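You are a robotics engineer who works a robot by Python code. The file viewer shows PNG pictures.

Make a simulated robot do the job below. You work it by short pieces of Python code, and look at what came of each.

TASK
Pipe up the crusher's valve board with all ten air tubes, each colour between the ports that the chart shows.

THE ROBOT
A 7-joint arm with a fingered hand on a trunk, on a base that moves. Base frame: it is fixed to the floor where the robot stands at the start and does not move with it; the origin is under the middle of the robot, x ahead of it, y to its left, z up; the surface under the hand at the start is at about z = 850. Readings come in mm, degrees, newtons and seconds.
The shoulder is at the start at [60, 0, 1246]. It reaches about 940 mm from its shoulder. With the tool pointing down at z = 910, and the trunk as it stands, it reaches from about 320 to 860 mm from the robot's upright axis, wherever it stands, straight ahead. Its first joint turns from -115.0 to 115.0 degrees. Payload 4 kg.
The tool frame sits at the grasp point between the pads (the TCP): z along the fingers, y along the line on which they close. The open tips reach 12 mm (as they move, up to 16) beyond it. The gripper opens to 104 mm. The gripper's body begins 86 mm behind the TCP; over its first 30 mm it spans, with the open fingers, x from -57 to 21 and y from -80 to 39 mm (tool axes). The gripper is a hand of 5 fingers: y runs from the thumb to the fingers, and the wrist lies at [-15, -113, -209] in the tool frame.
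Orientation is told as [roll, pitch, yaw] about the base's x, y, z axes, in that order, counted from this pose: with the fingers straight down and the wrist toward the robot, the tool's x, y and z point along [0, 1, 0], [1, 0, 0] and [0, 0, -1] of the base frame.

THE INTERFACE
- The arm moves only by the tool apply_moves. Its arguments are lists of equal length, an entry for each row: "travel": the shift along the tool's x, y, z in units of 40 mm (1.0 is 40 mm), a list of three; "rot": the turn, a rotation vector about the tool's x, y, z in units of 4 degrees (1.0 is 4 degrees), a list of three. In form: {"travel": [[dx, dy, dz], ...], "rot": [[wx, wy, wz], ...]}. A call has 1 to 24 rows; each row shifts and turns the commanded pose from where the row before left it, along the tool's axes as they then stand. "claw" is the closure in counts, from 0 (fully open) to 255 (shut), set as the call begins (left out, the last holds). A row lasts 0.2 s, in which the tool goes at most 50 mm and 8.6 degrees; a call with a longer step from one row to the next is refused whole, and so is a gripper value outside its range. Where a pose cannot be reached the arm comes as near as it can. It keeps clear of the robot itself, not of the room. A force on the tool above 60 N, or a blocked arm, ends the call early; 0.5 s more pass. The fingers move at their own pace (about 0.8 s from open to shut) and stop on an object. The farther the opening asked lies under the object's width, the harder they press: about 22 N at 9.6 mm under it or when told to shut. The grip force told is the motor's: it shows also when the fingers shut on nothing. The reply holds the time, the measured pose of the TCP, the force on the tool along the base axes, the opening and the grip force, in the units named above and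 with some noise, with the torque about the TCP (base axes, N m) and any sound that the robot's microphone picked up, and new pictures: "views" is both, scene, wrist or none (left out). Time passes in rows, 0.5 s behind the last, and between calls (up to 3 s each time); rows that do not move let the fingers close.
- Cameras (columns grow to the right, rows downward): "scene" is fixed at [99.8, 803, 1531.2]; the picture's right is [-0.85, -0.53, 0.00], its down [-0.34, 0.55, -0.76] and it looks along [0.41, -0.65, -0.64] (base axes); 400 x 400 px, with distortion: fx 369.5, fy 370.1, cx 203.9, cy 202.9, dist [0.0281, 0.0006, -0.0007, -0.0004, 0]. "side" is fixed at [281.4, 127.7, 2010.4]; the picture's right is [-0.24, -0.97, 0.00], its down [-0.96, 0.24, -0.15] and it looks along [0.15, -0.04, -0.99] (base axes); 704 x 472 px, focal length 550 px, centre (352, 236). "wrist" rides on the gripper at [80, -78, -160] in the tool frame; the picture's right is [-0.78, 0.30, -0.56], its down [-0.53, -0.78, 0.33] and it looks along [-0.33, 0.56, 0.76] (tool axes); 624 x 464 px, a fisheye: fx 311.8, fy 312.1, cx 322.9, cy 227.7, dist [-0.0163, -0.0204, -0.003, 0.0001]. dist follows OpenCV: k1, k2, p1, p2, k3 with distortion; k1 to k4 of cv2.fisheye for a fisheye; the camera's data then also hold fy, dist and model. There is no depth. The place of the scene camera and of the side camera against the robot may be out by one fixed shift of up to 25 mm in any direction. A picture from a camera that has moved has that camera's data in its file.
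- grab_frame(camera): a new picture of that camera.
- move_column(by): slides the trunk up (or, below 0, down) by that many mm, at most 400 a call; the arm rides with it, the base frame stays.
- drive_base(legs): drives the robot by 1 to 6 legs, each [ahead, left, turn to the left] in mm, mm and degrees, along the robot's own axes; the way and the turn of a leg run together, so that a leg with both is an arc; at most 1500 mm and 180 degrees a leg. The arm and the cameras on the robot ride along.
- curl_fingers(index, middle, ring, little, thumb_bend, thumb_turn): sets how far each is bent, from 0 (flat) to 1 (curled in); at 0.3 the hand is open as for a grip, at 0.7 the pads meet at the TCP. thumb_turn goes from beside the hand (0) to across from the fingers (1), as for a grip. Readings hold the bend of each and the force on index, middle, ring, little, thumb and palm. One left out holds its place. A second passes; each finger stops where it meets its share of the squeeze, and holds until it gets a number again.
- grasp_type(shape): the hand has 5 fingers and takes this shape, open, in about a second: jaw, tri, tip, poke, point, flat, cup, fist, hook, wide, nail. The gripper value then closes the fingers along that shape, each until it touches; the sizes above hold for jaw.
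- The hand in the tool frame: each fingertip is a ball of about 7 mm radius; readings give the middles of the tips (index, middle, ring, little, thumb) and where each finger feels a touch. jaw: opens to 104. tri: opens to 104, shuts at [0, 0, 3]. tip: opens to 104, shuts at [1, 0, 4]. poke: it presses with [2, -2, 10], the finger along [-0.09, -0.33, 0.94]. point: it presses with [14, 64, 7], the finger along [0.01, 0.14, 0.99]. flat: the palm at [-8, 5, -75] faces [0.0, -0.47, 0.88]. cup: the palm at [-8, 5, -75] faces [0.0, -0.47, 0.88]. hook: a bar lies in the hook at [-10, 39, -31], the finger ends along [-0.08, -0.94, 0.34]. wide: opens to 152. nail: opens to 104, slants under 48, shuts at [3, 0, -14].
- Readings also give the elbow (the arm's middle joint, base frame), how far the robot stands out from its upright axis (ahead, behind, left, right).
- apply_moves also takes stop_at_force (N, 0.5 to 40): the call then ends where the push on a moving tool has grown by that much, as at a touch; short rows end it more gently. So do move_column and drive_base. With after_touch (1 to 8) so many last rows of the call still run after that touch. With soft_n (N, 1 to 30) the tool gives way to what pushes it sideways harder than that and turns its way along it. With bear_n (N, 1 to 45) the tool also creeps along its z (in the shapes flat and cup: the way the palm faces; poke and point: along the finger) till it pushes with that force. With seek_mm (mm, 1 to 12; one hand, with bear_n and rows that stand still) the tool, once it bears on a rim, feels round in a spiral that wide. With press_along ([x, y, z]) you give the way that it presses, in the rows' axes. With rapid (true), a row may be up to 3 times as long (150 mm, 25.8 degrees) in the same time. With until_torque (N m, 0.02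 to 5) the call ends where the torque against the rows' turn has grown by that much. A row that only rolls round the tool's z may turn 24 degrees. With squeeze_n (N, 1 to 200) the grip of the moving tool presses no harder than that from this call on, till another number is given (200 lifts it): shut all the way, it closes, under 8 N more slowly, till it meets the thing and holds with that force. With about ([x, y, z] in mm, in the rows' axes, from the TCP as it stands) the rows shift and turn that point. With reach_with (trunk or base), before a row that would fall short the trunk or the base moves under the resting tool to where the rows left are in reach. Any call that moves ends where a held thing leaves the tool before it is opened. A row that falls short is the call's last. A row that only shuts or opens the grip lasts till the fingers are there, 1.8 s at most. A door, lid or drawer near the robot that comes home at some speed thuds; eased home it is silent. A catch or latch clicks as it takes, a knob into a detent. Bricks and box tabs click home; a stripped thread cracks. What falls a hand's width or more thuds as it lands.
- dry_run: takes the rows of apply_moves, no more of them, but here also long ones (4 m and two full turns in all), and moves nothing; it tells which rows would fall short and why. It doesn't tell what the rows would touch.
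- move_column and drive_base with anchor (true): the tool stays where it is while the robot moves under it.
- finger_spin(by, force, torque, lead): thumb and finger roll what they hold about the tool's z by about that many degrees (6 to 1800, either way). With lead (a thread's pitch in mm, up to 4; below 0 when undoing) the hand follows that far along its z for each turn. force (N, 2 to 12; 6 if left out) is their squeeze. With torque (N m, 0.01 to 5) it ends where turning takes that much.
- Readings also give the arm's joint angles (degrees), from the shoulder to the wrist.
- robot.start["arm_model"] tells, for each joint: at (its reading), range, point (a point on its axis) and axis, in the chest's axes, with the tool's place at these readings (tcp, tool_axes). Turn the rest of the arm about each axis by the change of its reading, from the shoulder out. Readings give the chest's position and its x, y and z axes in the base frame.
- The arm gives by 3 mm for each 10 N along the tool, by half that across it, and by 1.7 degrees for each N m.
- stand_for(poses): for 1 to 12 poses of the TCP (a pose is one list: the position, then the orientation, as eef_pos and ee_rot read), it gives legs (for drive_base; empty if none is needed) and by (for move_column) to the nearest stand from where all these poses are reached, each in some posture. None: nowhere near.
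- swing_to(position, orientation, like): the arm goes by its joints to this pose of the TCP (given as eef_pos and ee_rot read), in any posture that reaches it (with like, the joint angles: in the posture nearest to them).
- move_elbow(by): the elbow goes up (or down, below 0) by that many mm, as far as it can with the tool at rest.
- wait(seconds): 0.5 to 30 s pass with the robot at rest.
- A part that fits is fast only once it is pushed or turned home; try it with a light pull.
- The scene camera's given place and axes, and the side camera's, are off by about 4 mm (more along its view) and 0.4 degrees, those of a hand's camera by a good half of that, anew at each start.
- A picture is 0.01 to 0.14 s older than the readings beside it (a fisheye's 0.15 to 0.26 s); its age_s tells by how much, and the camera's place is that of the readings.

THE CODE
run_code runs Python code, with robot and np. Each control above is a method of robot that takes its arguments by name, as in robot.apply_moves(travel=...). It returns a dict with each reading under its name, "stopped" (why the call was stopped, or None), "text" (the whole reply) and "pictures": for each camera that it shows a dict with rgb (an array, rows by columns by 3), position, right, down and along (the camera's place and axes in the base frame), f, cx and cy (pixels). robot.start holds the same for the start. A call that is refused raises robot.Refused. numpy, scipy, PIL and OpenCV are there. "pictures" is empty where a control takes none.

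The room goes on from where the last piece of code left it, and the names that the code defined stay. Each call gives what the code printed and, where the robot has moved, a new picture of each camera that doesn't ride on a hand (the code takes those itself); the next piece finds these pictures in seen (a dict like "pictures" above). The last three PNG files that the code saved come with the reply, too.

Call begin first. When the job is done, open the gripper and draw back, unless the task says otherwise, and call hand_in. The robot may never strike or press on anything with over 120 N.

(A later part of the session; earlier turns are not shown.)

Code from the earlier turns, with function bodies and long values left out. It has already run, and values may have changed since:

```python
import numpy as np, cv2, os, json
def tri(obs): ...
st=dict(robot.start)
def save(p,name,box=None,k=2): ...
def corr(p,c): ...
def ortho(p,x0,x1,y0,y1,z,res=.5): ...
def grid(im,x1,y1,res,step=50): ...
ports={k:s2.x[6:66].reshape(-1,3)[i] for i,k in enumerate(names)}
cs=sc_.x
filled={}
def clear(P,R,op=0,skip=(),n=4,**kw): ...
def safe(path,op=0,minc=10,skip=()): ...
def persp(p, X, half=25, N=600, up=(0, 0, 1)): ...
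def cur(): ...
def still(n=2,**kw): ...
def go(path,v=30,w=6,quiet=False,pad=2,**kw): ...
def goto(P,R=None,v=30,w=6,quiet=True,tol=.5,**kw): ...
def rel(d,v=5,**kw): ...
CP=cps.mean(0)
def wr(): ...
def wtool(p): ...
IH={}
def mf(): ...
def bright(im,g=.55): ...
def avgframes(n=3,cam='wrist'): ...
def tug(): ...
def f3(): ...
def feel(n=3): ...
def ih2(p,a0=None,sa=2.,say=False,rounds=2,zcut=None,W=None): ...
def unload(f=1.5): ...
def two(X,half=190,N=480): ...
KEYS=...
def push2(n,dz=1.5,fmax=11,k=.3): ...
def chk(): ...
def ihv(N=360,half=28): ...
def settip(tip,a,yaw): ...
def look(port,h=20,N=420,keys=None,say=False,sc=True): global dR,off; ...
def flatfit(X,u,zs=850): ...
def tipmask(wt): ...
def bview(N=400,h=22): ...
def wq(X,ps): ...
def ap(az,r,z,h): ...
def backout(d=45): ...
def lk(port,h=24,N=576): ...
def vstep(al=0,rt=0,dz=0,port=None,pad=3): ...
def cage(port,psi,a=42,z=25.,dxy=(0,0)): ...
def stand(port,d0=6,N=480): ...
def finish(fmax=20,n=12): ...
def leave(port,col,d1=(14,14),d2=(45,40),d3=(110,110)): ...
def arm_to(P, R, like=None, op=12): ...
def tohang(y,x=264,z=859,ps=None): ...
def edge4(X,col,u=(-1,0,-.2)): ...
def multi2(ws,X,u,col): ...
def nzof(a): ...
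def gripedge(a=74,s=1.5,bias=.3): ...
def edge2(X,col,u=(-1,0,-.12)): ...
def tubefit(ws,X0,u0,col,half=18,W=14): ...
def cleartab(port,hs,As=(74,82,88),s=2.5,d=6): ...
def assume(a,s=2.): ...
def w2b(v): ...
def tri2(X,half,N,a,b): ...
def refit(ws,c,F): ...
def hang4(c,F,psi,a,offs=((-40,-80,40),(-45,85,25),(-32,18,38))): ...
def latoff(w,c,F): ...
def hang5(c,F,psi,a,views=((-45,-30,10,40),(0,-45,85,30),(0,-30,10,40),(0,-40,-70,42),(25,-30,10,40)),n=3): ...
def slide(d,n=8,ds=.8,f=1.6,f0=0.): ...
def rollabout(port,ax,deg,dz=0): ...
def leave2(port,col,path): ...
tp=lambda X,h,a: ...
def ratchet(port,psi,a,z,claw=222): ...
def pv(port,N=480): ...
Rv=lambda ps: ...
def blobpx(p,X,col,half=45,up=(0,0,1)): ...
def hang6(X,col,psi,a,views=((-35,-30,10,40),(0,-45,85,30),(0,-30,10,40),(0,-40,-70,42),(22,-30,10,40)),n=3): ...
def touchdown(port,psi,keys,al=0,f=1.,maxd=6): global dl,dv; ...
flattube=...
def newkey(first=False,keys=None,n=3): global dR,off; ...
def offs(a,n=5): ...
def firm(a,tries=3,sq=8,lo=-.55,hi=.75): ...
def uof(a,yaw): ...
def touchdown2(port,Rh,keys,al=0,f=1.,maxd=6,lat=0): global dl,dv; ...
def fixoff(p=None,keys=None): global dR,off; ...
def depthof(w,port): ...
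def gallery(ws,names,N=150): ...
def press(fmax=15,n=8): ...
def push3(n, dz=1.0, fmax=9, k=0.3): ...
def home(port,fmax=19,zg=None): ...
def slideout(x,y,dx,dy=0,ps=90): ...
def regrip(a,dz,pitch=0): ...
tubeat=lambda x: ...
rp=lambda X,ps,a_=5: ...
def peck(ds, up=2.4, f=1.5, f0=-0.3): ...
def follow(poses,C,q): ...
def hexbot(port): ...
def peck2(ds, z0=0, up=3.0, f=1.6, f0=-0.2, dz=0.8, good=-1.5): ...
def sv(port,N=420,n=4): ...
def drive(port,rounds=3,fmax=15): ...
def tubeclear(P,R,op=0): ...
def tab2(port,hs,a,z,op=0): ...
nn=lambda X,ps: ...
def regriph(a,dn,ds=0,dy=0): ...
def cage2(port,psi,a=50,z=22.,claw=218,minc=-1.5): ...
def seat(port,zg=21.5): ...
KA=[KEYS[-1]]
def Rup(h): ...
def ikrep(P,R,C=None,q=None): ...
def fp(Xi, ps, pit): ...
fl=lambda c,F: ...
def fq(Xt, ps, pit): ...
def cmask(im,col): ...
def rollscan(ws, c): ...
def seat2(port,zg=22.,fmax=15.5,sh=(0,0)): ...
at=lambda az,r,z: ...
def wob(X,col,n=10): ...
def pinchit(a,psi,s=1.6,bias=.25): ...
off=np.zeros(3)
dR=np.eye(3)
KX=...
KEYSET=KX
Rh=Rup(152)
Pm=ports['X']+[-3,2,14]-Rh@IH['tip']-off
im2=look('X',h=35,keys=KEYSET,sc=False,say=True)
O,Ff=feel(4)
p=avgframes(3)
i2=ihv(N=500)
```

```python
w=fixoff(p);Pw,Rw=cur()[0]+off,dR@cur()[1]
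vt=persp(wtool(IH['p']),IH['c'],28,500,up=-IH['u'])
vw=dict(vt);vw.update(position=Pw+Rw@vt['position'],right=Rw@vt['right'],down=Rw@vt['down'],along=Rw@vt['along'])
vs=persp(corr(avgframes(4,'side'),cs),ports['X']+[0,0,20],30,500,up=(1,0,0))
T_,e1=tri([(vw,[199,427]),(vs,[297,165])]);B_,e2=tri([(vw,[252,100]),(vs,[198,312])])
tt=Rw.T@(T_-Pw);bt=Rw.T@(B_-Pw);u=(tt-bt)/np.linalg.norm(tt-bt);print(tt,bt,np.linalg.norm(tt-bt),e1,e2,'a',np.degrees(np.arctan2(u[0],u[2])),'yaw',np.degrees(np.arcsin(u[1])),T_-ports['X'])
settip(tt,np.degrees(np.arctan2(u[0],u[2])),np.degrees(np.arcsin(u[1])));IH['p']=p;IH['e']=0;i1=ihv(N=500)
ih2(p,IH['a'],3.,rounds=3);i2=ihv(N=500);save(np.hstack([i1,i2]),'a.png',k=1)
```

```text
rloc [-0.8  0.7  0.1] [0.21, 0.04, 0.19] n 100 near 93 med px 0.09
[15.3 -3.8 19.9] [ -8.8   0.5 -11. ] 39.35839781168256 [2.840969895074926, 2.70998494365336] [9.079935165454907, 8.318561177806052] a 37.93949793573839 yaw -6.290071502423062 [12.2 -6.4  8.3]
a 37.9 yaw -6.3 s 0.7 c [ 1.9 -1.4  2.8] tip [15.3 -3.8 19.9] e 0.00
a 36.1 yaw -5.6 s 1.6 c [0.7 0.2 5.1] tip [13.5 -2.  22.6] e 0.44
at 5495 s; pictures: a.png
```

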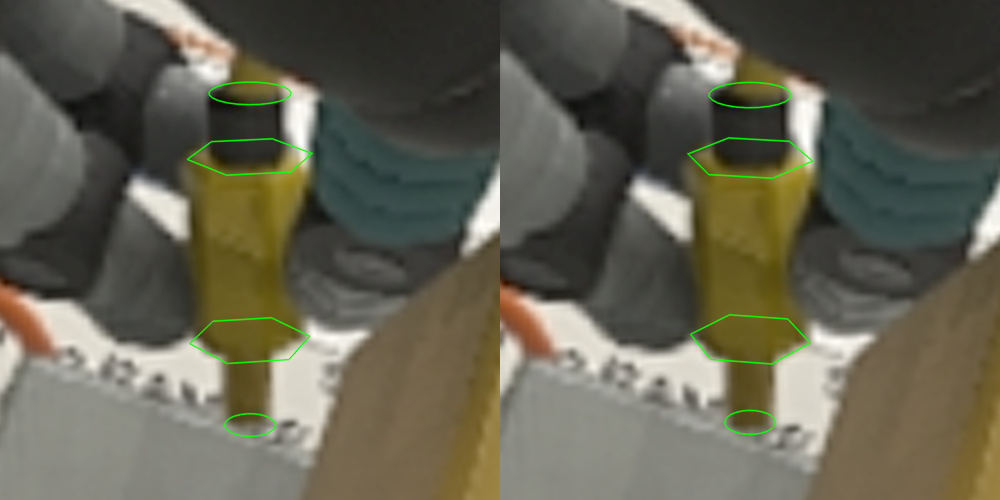

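```python
settip([14.4,-2.9,21.2],37,-6)
for h in range(110,190,10):
    Rh=Rup(h);P=ports['X']-Rh@IH['tip']+[0,0,-6];print(h,clear(P,Rh,n=2,skip=('X',)),tubeclear(P,Rh),ikrep(P,Rh,q=st['joint angles']))
O,Ff=feel(3);print(O,Ff);f3()
```

```text
110 [(5.8, 'index', 'valve'), (9.0, 'thumb', 'valve')] (np.float64(12.84721517776119), 'palm', 'S2P') (59, [31, 67, 23, 93, 14, -34, -79], [129, 100, 1378])
120 [(5.8, 'index', 'valve'), (9.0, 'thumb', 'valve')] (np.float64(2.7607037115871327), 'palm', 'S2P') (59, [30, 65, 17, 93, -9, -30, -61], [128, 105, 1386])
130 [(5.8, 'index', 'valve'), (9.0, 'thumb', 'valve')] (np.float64(-8.462119725783843), 'palm', 'S2P') (60, [33, 65, 17, 92, -33, -27, -47], [119, 89, 1385])
140 [(5.8, 'index', 'valve'), (9.0, 'thumb', 'valve')] (np.float64(-14.989836213711602), 'palm', 'S2P') (63, [36, 66, 16, 89, -59, -28, -31], [112, 75, 1380])
150 [(5.8, 'index', 'valve'), (9.0, 'thumb', 'valve')] (np.float64(-14.101252091094825), 'palm', 'S2P') (67, [35, 67, 11, 85, -81, -34, -14], [118, 81, 1377])
160 [(5.8, 'index', 'valve'), (9.0, 'thumb', 'valve')] (np.float64(-14.008204926073756), 'palm', 'S2P') (62, [23, 69, -9, 79, -83, -53, -5], [153, 137, 1367])
170 [(5.8, 'index', 'valve'), (8.6, 'thumb', 'P_A')] (np.float64(-12.311728773513341), 'palm', 'S2P') (55, [24, 71, -11, 72, -93, -60, -2], [156, 130, 1351])
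180 [(4.6, 'thumb', 'P_A'), (5.8, 'index', 'valve')] (np.float64(-1.948676103550043), 'palm', 'S2P') (45, [22, 75, -16, 64, -97, -70, 0], [166, 135, 1328])
[[-1.4 -5.  -0.4]
 [ 2.8 -3.2 -1.2]
 [ 1.6  5.5 -0.6]] [4.4 1.9 5.6]
bend [0.67, 0.7, 0.67] ff [4.4, 1.8, 5.7] tips [[9.5, 9.1, 4.8], [-8.9, 5.3, 2.4], [-0.7, -12.5, 2.4]] ['touch: [[7.6, 3.7, 4.6], [-5.5, 1.9, 1.3], -, -, [0.8, -7.2, 2.0]]'] F [-1.0, 0.2, -0.1]
at 5495 s; pictures: scene, side
```

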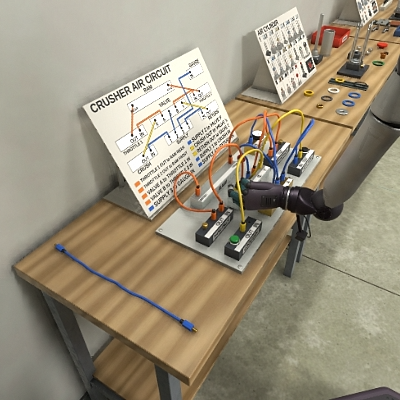

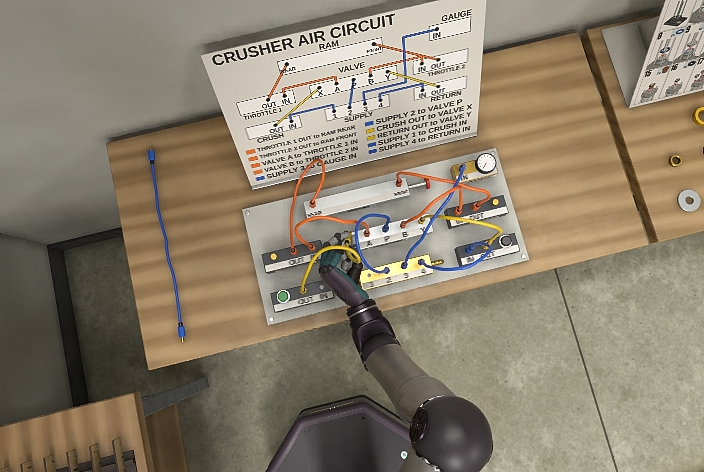

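```python
Rh=Rup(135);Pm=ports['X']+[-6,6,16]-Rh@IH['tip']-off
path=[(cur()[0]+[-3,3,12],cur()[1]),(Pm,Rh)]
if safe(path,op=0,minc=3):
    go(path,v=6,w=3,quiet=True,stop_at_force=3);O,Ff=feel(3);print(O,Ff);f3()
    im=newkey(keys=KA[:3]);KX2=KA[:2]+[KEYS[-1]];p=avgframes(3);ih2(p,37,4.,rounds=3);i2=ihv(N=464)
    save(np.hstack([im,i2]),'a.png',k=1.2);save(two([420,130,980],150,560),'b.png',k=1)
```

```text
[[-2.8 -5.6  1.1]
 [ 2.7 -3.4 -0.9]
 [ 1.7  5.1 -0.3]] [4.4 1.8 5.7]
bend [0.67, 0.71, 0.67] ff [4.4, 1.8, 5.6] tips [[9.5, 9.1, 4.8], [-8.9, 5.3, 2.4], [-0.7, -12.5, 2.4]] ['touch: [[6.8, 3.5, 5.9], [-6.3, 1.8, 1.7], -, -, [0.7, -7.5, 2.3]]'] F [0.3, 0.6, 0.1]
rloc [-0.2  0.   0.2] [0.15, -0.1, -0.17] n 273 near 222 med px 0.23
a 34.0 yaw -5.0 s 1.8 c [ 1.1 -0.2  5.1] tip [13.2 -2.1 23.1] e 0.37
at 5501 s; pictures: scene, side, a.png, b.png
```

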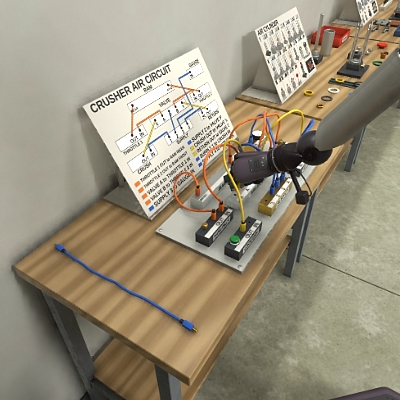

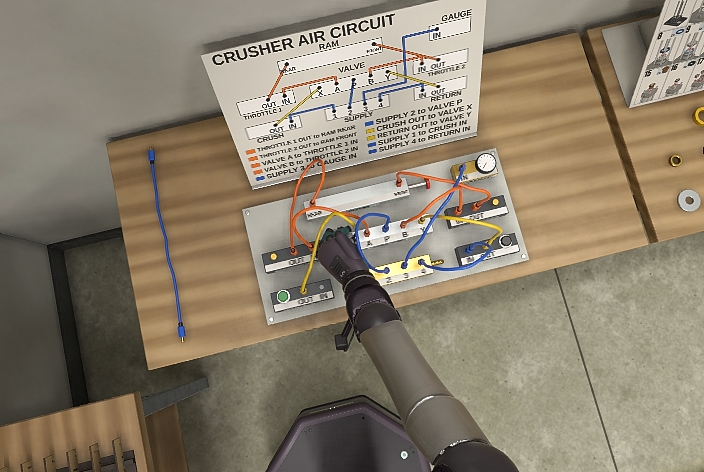

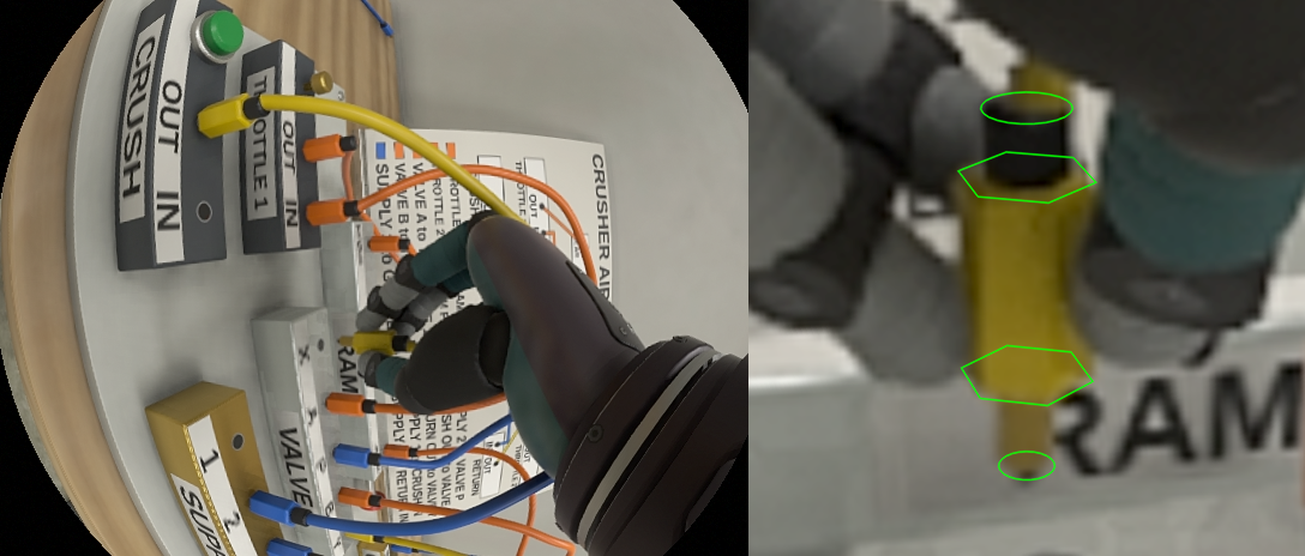

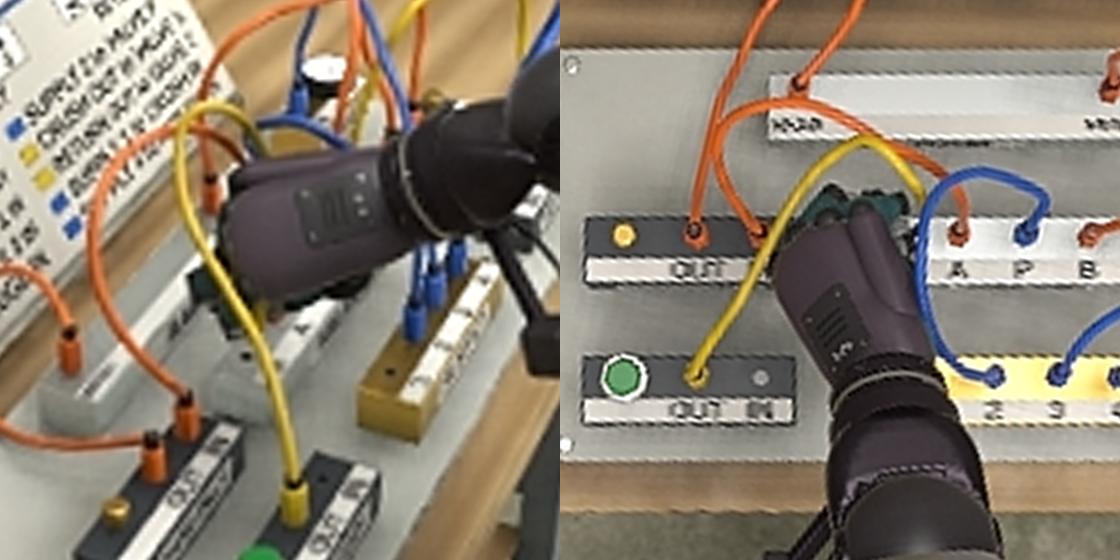

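```python
KEYSET=KX2
def onray(tip0,z):
    d=np.array(tip0)-CP;return CP+d*(z-CP[2])/d[2]
t0=onray([13.2,-2.1,23.1],20.6);print(t0);settip(t0,37,-6)
Rh=Rup(135);Pg=ports['X']+[0,0,5]-Rh@IH['tip']-off
goto(Pg,dR.T@Rh,v=6,w=2,tol=.4)
im=look('X',h=22,N=500,keys=KEYSET,sc=True,say=True);save(im,'a.png',k=1.3)
```

```text
[14.1 -3.1 20.6]
rloc [0.2 1.1 0.1] [0.25, -0.11, 0.08] n 394 near 294 med px 0.16
tip-port [0.6 1.1 4.9] tilt [0.1 0.1] F [-0.1  0.6  0.1]
at 5502 s; pictures: scene, side, a.png
```

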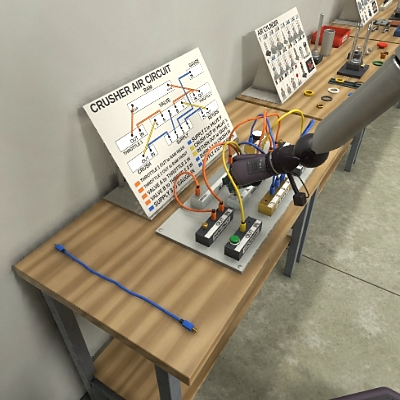

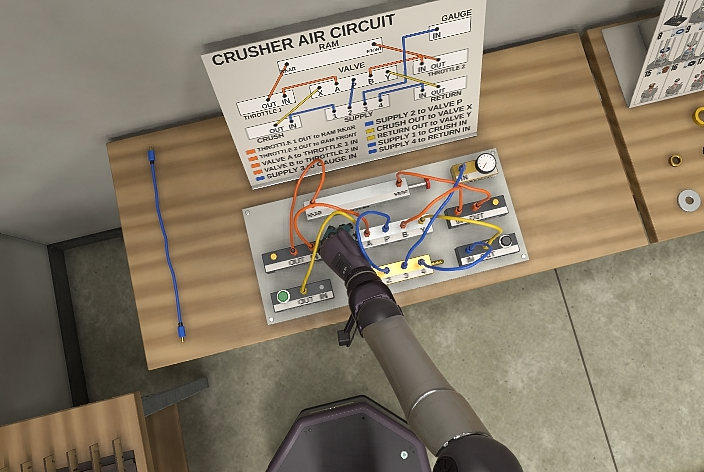

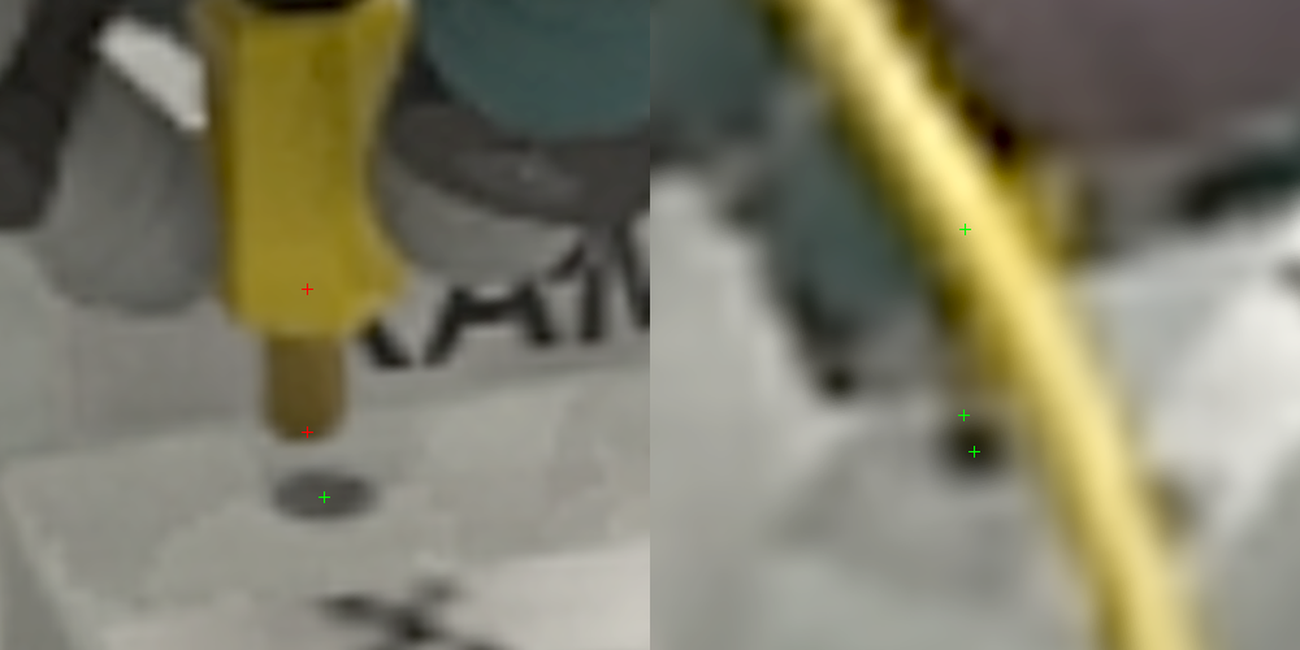

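```python
settip(onray([13.0,-2.1,22.7],19.5),38,-6.5);print(IH['tip']);Rh=dR@cur()[1]
r=touchdown2('X',Rh,KEYSET,al=.0,f=1.1,maxd=4.3)
im=look('X',h=18,N=500,keys=KEYSET,sc=True,say=True);save(im,'a.png',k=1.3);f3()
```

```text
[14.2 -3.4 19.5]
tip-port [-0.2 -0.   4.9] tilt [-1.   0.4] F [-0.1  0.8  0.3]
lowered 2.8 [0.3, 0.7, 0.8, 1.7] [-0.6  0.4  1.4]
rloc [-0.7  0.9  0.5] [0.22, -0.1, 0.09] n 372 near 284 med px 0.17
tip-port [-0.3 -0.2 -1.9] tilt [-1.   0.4] F [-0.6  0.4  1.4]
bend [0.67, 0.71, 0.67] ff [4.8, 1.7, 6.0] tips [[9.5, 9.1, 4.8], [-9.3, 4.9, 3.5], [-0.7, -12.5, 2.4]] ['touch: [[7.4, 3.6, 6.4], [-5.1, 1.6, 0.2], -, -, [0.0, -7.3, 2.4]]'] F [0.0, 0.1, 1.2]
at 5510 s; pictures: scene, side, a.png
```

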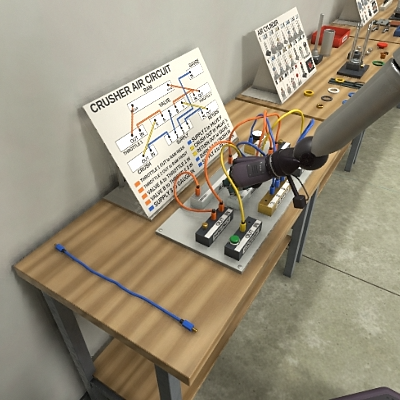

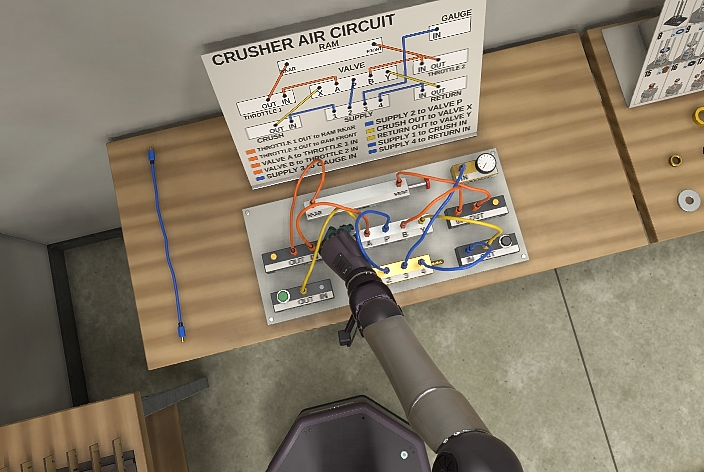

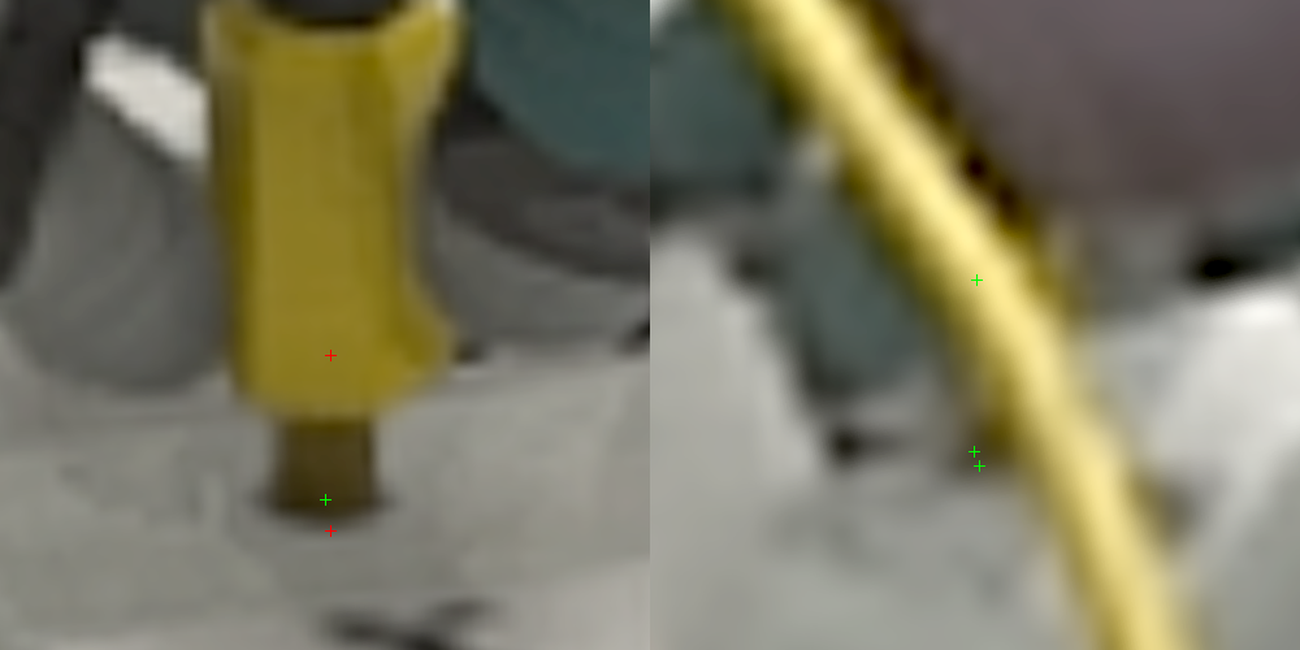

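```python
still(2,squeeze_n=9)
ok=push2(4,1.,6,k=0.);f3();im=stand('X',d0=4);save(im,'a.png',k=1)
```

```text
1.0 [-0.5  1.2  2. ] [8.1, 3.6, 10.3]  | 2.0 [-0.2  0.7  3. ] [8.3, 3.9, 9.8]  | 3.0 [-0.2  1.   3.5] [8.4, 4.1, 9.6]  | 4.0 [-0.8  0.8  4.2] [8.6, 4.1, 9.7]  | 
bend [0.68, 0.71, 0.68] ff [8.6, 4.1, 9.7] tips [[9.6, 8.5, 4.5], [-9.4, 3.1, 2.9], [-1.5, -11.2, 3.2]] ['touch: [[8.2, 4.0, 5.8], [-5.4, 1.7, -0.5], -, -, [0.5, -6.3, 1.3]]'] F [-0.9, 2.0, 4.2]
rloc [-0.5  1.7  2.5] [0.19, -0.16, 0.04] n 357 near 278 med px 0.17
X depth 4.8 lean [-2.2  1.9] e 0.30 grip z 17.7 axis-grip [-1.8  1.2  0. ]
at 5518 s; pictures: scene, side, a.png
```

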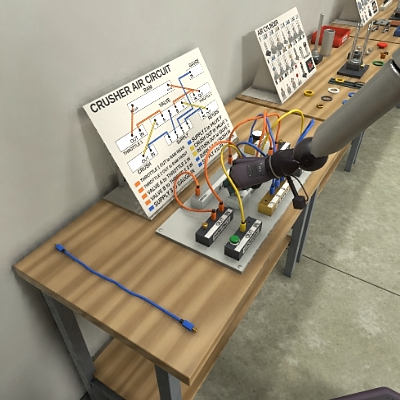

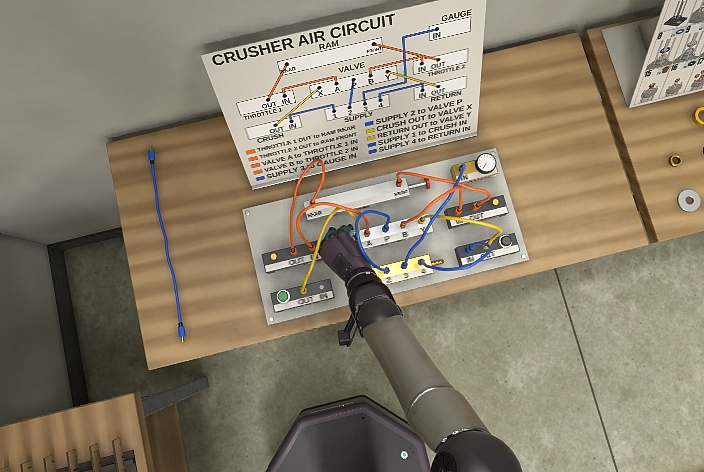

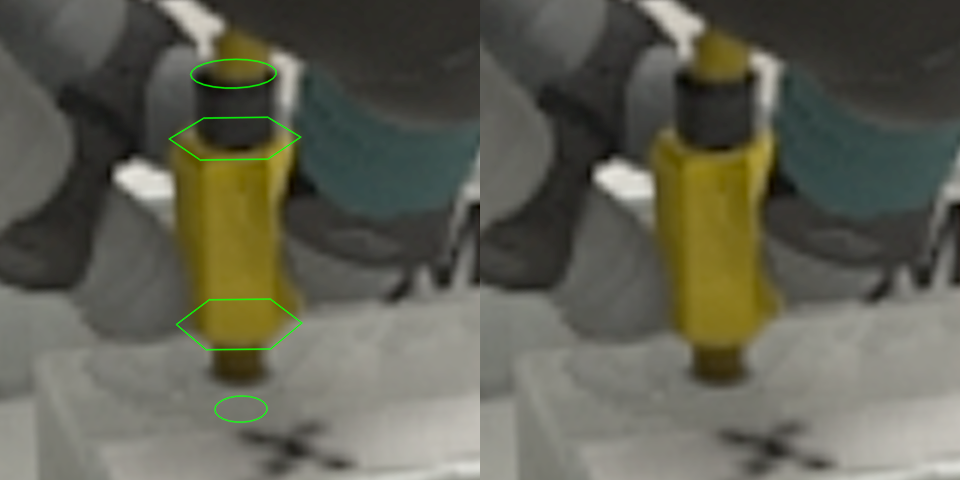

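```python
ok=push2(5,1.,8.,k=0.);f3();im=stand('X',d0=7)
if not ok:
    unload();off=off*[1,1,0]+[0,0,.5];im2=cage2('X',45,48,22)
    save(np.hstack([im[:,:480],im2]),'a.png',k=1);chk()
```

```text
1.0 [-0.4  0.7  5.3] [8.5, 4.3, 9.6]  | 2.0 [-0.6  1.2  6.2] [8.8, 4.7, 9.6]  | 3.0 [-1.4  1.5  7.5] [9.4, 4.5, 9.6]  | 4.0 [-0.6  1.5  9.1] [9.5, 5.2, 9.5]  | 
bend [0.68, 0.71, 0.68] ff [9.5, 5.2, 9.5] tips [[10.3, 6.7, 5.0], [-9.4, 3.1, 2.9], [-2.8, -11.1, 2.7]] ['touch: [[7.6, 3.4, 4.6], [-4.9, 1.5, 0.2], -, -, [0.1, -7.3, 1.8]]'] F [-0.3, 2.2, 9.4]
rloc [0.2 1.6 4.3] [0.17, -0.35, 0.08] n 351 near 276 med px 0.16
X depth 6.1 lean [0.3 2. ] e 0.44 grip z 15.5 axis-grip [-1.9  1.3  0. ]
unloaded [0.8 1.5 1.3]
rloc [-0.2 -1.  -0.7] [0.12, 0.02, 0.07] n 314 near 267 med px 0.20
X depth 5.5 lean [ 1.8 -4.7] e 0.37 grip z 21.9 axis-grip [ 1. -1.  0.]
ff [0.0, 0.1, 0.2] tips [[7.5, 14.9, 4.0], [-7.7, 14.9, 4.4], [-0.3, -16.1, 3.8]] F [-0.  -0.3  0.2] q [29.0, 65.0, 14.0, 95.0, -23.0, -34.0, -67.0]
at 5527 s; pictures: scene, side, a.png
```

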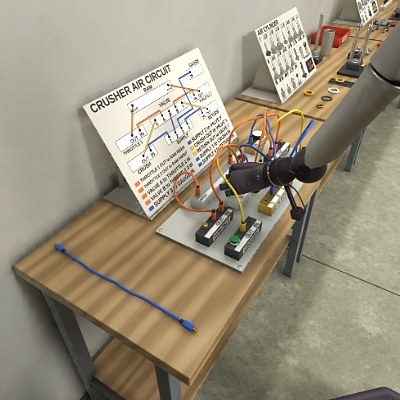

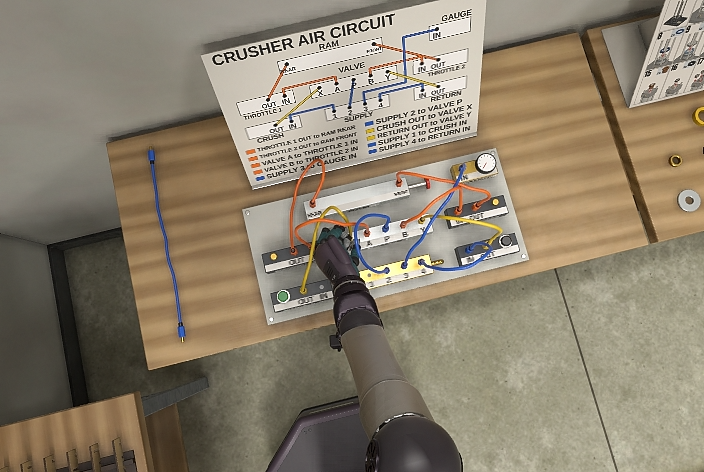

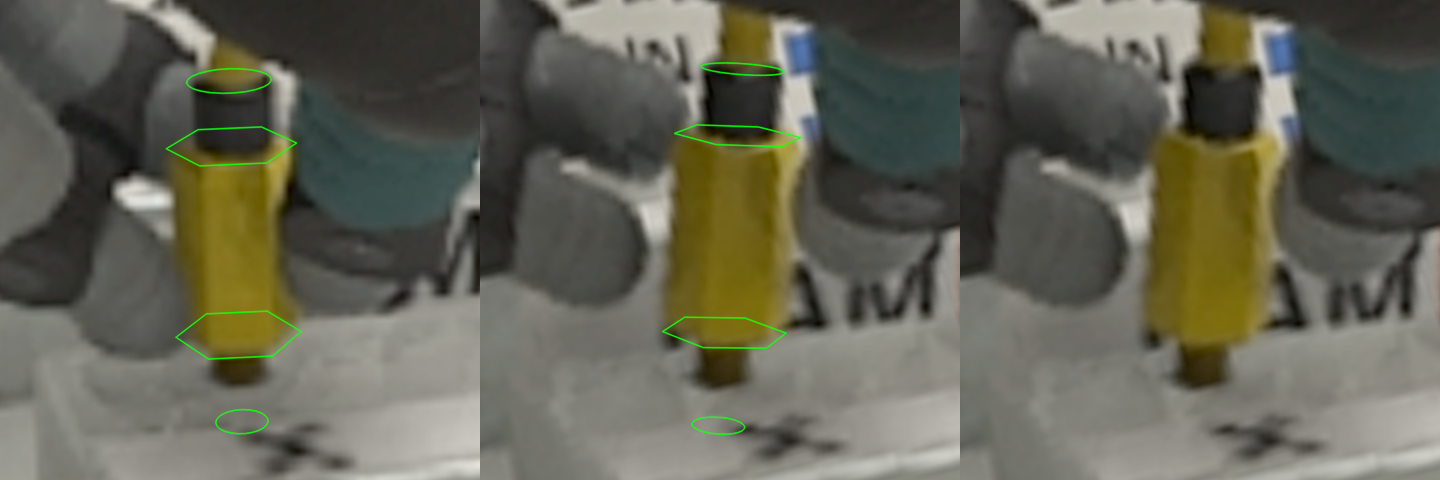

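```python
print(seat2('X',22.6))
```

```text
bend [0.67, 0.68, 0.68] ff [1.9, 2.2, 4.2] tips [[9.4, 9.5, 4.2], [-8.9, 8.5, 3.4], [-0.4, -13.2, 4.9]] ['touch: [[6.4, 6.2, 7.4], [-7.5, 4.0, 2.5], -, -, [-0.8, -8.0, 5.2]]'] F [-0.9, -0.1, -0.4]
bend [0.68, 0.69, 0.68] ff [7.8, 7.6, 13.8] tips [[8.7, 9.3, 4.5], [-8.9, 8.5, 3.4], [1.0, -12.1, 3.2]] ['touch: [[7.5, 5.0, 6.2], [-7.2, 4.2, 2.2], -, -, [-2.0, -7.4, 4.1]]'] F [-1.0, 1.2, 0.3]
rloc [-0.5  0.  -0.4] [0.2, 0.06, 0.1] n 315 near 268 med px 0.20
X depth 4.9 lean [ 1.7 -0.3] e 0.27 grip z 22.4 axis-grip [ 1.6 -0.4  0. ]
1.3 [-0.8  1.6  0.8] [8.3, 8.2, 14.7]  | 2.6 [-1.9  1.1  4.2] [8.5, 8.7, 15.8]  | 3.9 [-2.   1.6  5.2] [8.6, 8.9, 15.9]  | 5.2 [-1.7  1.7  6.7] [8.7, 9.2, 16.4]  | 6.5 [-2.   1.4  8.2] [8.8, 9.4, 16.7]  | 7.8 [-2.8  1.3 10.2] [9.3, 9.2, 17.0]  | 9.1 [-2.2  1.4 11.5] [8.3, 8.5, 17.0]  | >> ['heard: snap']
10.4 [-2.2  0.8  9.2] [7.9, 8.6, 17.0] ['heard: snap'] | 
1.2 [-3.   1.8  9.8] [11.7, 9.7, 16.2]  | 2.4 [-1.9  0.9 11.1] [12.6, 10.1, 15.9]  | 
rloc [0.6 0.4 4. ] [0.03, -0.5, 0.06] n 50 near 4 med px 0.16
X depth 11.7 lean [-0.6 -1.1] e 0.37 grip z 14.1 axis-grip [-0.3 -1.1  0. ]
True
at 5541 s; pictures: scene, side, a.png
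```

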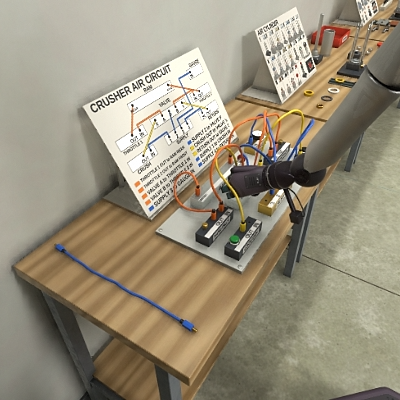

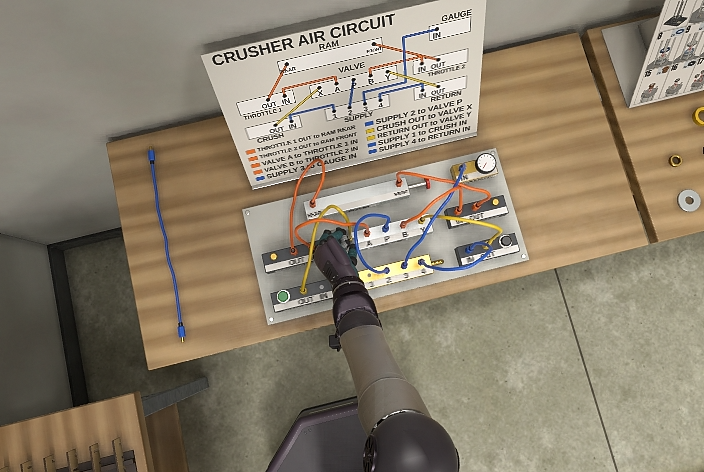

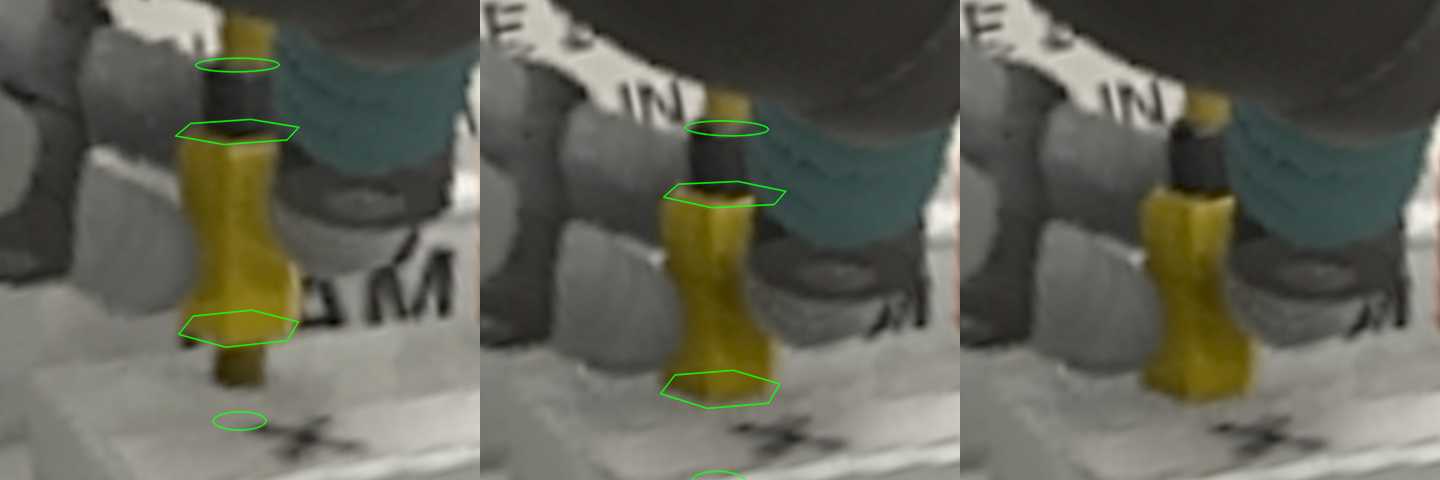

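```python
def leave3(port,col,ds):
    tug();still(3,claw=222);still(3,claw=205);IH['held']=False
    p_,R_=cur();path=[(p_+d,R_) for d in ds]
    if safe(path,op=10,minc=0): go(path,v=9,quiet=True,stop_at_force=4)
    filled[port]=col;still(2)
off=np.zeros(3);dR=np.eye(3)
leave3('X','y',([-11,9,12],[-50,22,35],[-130,25,80]));chk()
save(two([420,130,960],170,560),'a.png',k=1);w=fixoff();save(gallery([w],['COUT','T1OUT','T1IN','X','A','P','S2'],N=200),'b.png',k=1)
```

```text
pull [7.5, 2.1, 0.4, -0.1, 0.1, -0.1, -2.4, -3.3] []
ff [0.0, 0.0, 0.0] tips [[8.6, 16.8, 3.5], [-8.7, 16.3, 4.2], [1.1, -18.3, 4.0]] F [ 0.3  0.  -0.1] q [34.0, 45.0, 14.0, 125.0, -22.0, -44.0, -68.0]
rloc [ 0.3  0.  -0.4] [0.09, 0.0, 0.05] n 334 near 296 med px 0.14
at 5560 s; pictures: scene, side, a.png, b.png
```

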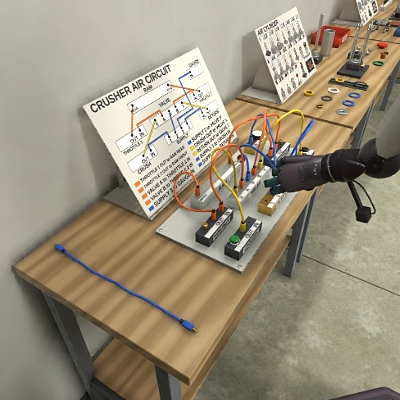

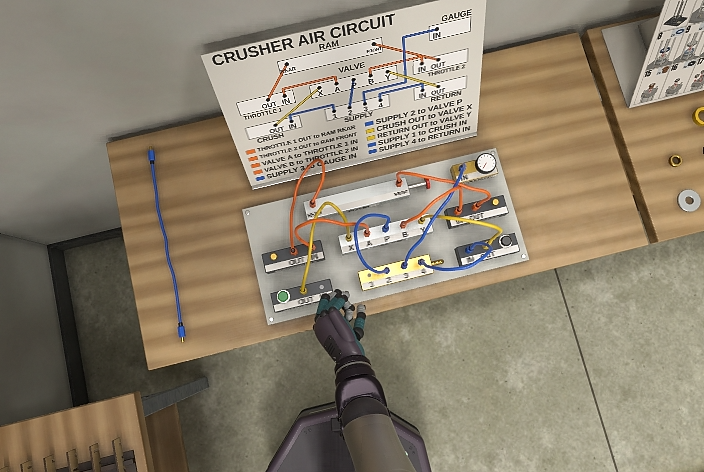

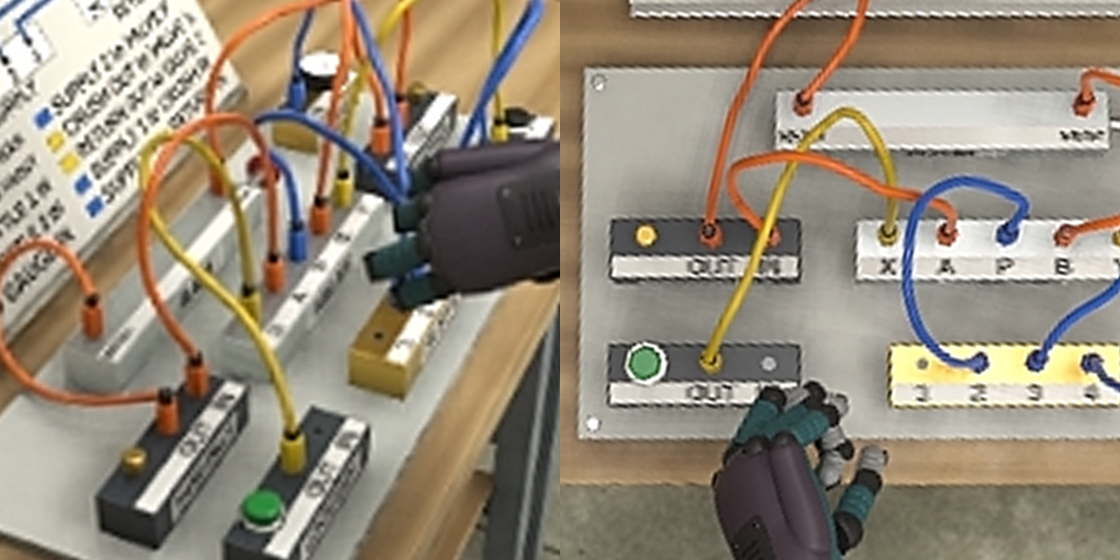

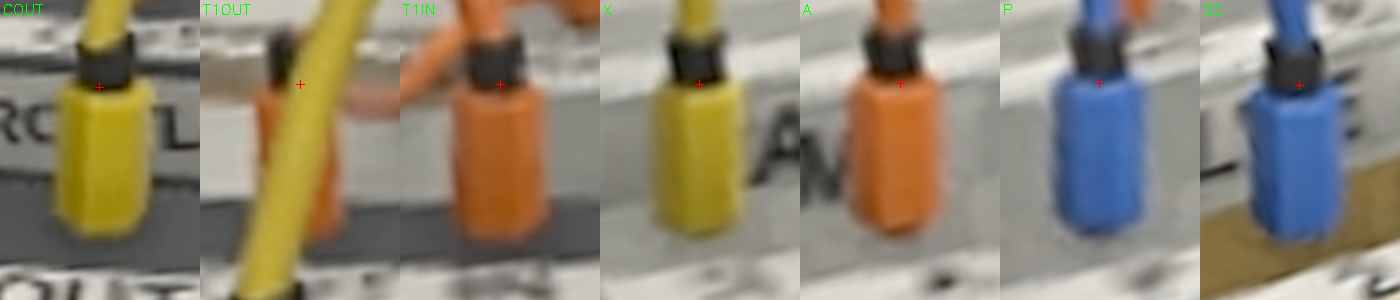

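```python
for a_,z_,op_ in ((82,18,0),(50,22,5),(50,14,0),(50,22,10)): tab2('CIN',range(180,240,10),a_,z_,op=op_)
filled['CIN']='b'
for a_,z_,op_ in ((82,18,0),(50,22,5),(50,14,0)): tab2('S1',range(120,190,10),a_,z_,op=op_)
del filled['CIN']
path=[tp([290,200,1030],140,45),rp([340,380,1000],70,15),rp([420,474,940],90,0.01)]
if safe(path,op=12,minc=20):
    go(path,v=25,quiet=True);still(3,claw=248,squeeze_n=8);goto(*rp([420,474,900],90,.01),v=15);still(2)
    w=wr()
    for x in (385,400,420,435): print(x,flattube(w,x,474,'b'))
    c,F,im=flatfit([358,478],[-1,.0,0])
    save(np.hstack([grid(ortho(w,290,490,380,580,853,.5),490,580,.5),im]),'a.png',k=1.3)
```

```text
CIN 82 18 180: 2 mid/P_COUT, 101 thu | 190: 3 ind/crush, 91 thu | 200: 3 ind/crush, 70 wri | 210: 3 ind/crush, 48 wri | 220: -9 cam/table, 26 wri | 230: -24 cam/table, 4 wri
CIN 50 22 180: -5 mid/P_COUT, 69 wri | 190: -1 mid/P_COUT, 52 wri | 200: 3 mid/P_COUT, 34 wri | 210: 6 mid/P_COUT, 16 wri | 220: 8 mid/P_COUT, -1 wri | 230: 9 ind/crush, -16 wri
CIN 50 14 180: -3 mid/P_COUT, 68 wri | 190: 0 mid/P_COUT, 51 wri | 200: 1 ind/crush, 33 wri | 210: 1 ind/crush, 14 wri | 220: 1 ind/crush, -4 wri | 230: 1 ind/crush, -20 wri
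CIN 50 22 180: -7 mid/P_COUT, 69 wri | 190: -2 mid/P_COUT, 52 wri | 200: 2 mid/P_COUT, 34 wri | 210: 5 mid/P_COUT, 16 wri | 220: 7 mid/P_COUT, -1 wri | 230: 9 ind/crush, -16 wri
S1 82 18 120: -1 mid/P_CIN, 24 thu | 130: 3 ind/supply, 22 thu | 140: 3 ind/supply, 21 thu | 150: 3 ind/supply, 19 thu | 160: 3 ind/supply, 18 thu | 170: 3 ind/supply, 16 thu | 180: 3 ind/supply, 14 thu
S1 50 22 120: 8 ind/supply, 19 cur | 130: 8 ind/supply, 18 cur | 140: 8 ind/supply, 16 cur | 150: 8 ind/supply, 15 cur | 160: 8 ind/supply, 13 cur | 170: 8 thu/P_S2, 11 cur | 180: 5 thu/P_S2, 8 thu
S1 50 14 120: 0 ind/supply, 23 cur | 130: 0 ind/supply, 22 cur | 140: 0 ind/supply, 20 cur | 150: 0 ind/supply, 19 cur | 160: 0 ind/supply, 17 cur | 170: 0 ind/supply, 15 thu | 180: 0 ind/supply, 11 thu
385 (np.float64(477.2), 7.4)
400 (np.float64(476.2), 7.4)
420 (np.float64(474.7), 7.2)
435 (np.float64(474.55), 8.0)
flat [357.7 477.8 856.1] az 176.4 e 0.15
at 5569 s; pictures: scene, side, a.png
```

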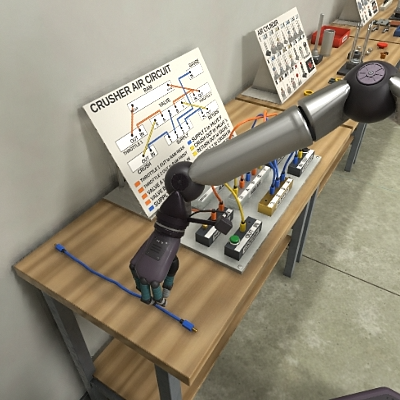

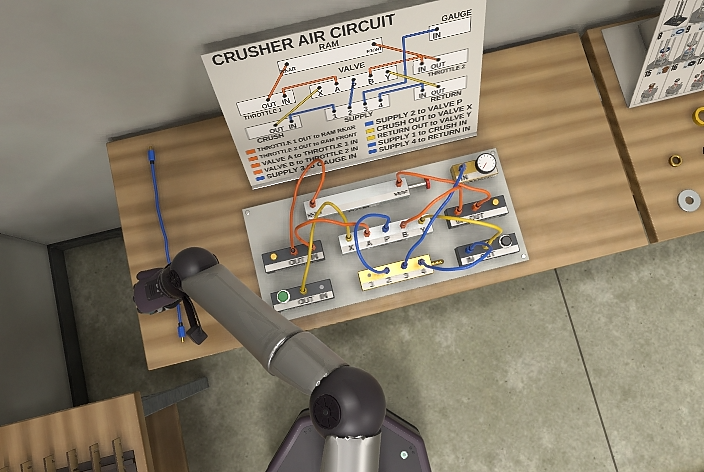

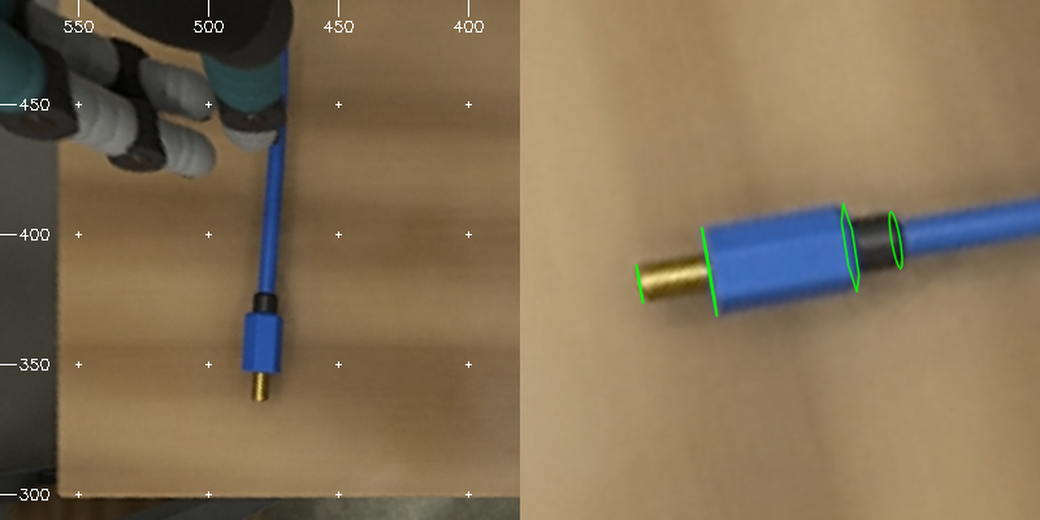

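```python
slideout(420,474.7,-95,-8,ps=87)
goto(*rp([400,466,905],88,.01),v=15);still(3,claw=248,squeeze_n=8);w=wr()
for x in (305,340,380,400,415): print(x,flattube(w,x,467,'b'))
save(grid(ortho(w,230,430,380,560,854,.3),430,560,.3,step=20),'a.png',k=1)
```

```text
t 5572.9 pos [420.8, 473.7, 862.9] rot [0.1, 0.0, 87.1] F [0.0, -0.4, 2.0] T [-0.02, -0.01, 0.01] w 2.9 ff [0.1, 0.0, 0.1, 0.0, 0.0, 0.0] stop stopped in row 8: the force on the tool changed by as much as was asked; the commanded pose now lies on the row's line, as far along as the tool got ["joints allow a turn about the tool's z of: [200.0, -50.0]", "stopped in row 8: the force on the tool changed by as much as was asked; the commanded pose now lies on the row's line, as far along as the tool got"]
touch at [420.8 473.7 862.9] [ 0.  -0.4  2. ]
end [325.9 467.5 862.1] [0.8 0.3 2.4]
305 (np.float64(466.2), 6.6000000000000005)
340 (np.float64(465.4), 7.0)
380 (np.float64(464.4), 7.0)
400 (np.float64(465.6), 7.0)
415 (np.float64(467.3), 6.800000000000001)
at 5584 s; pictures: scene, side, a.png
```

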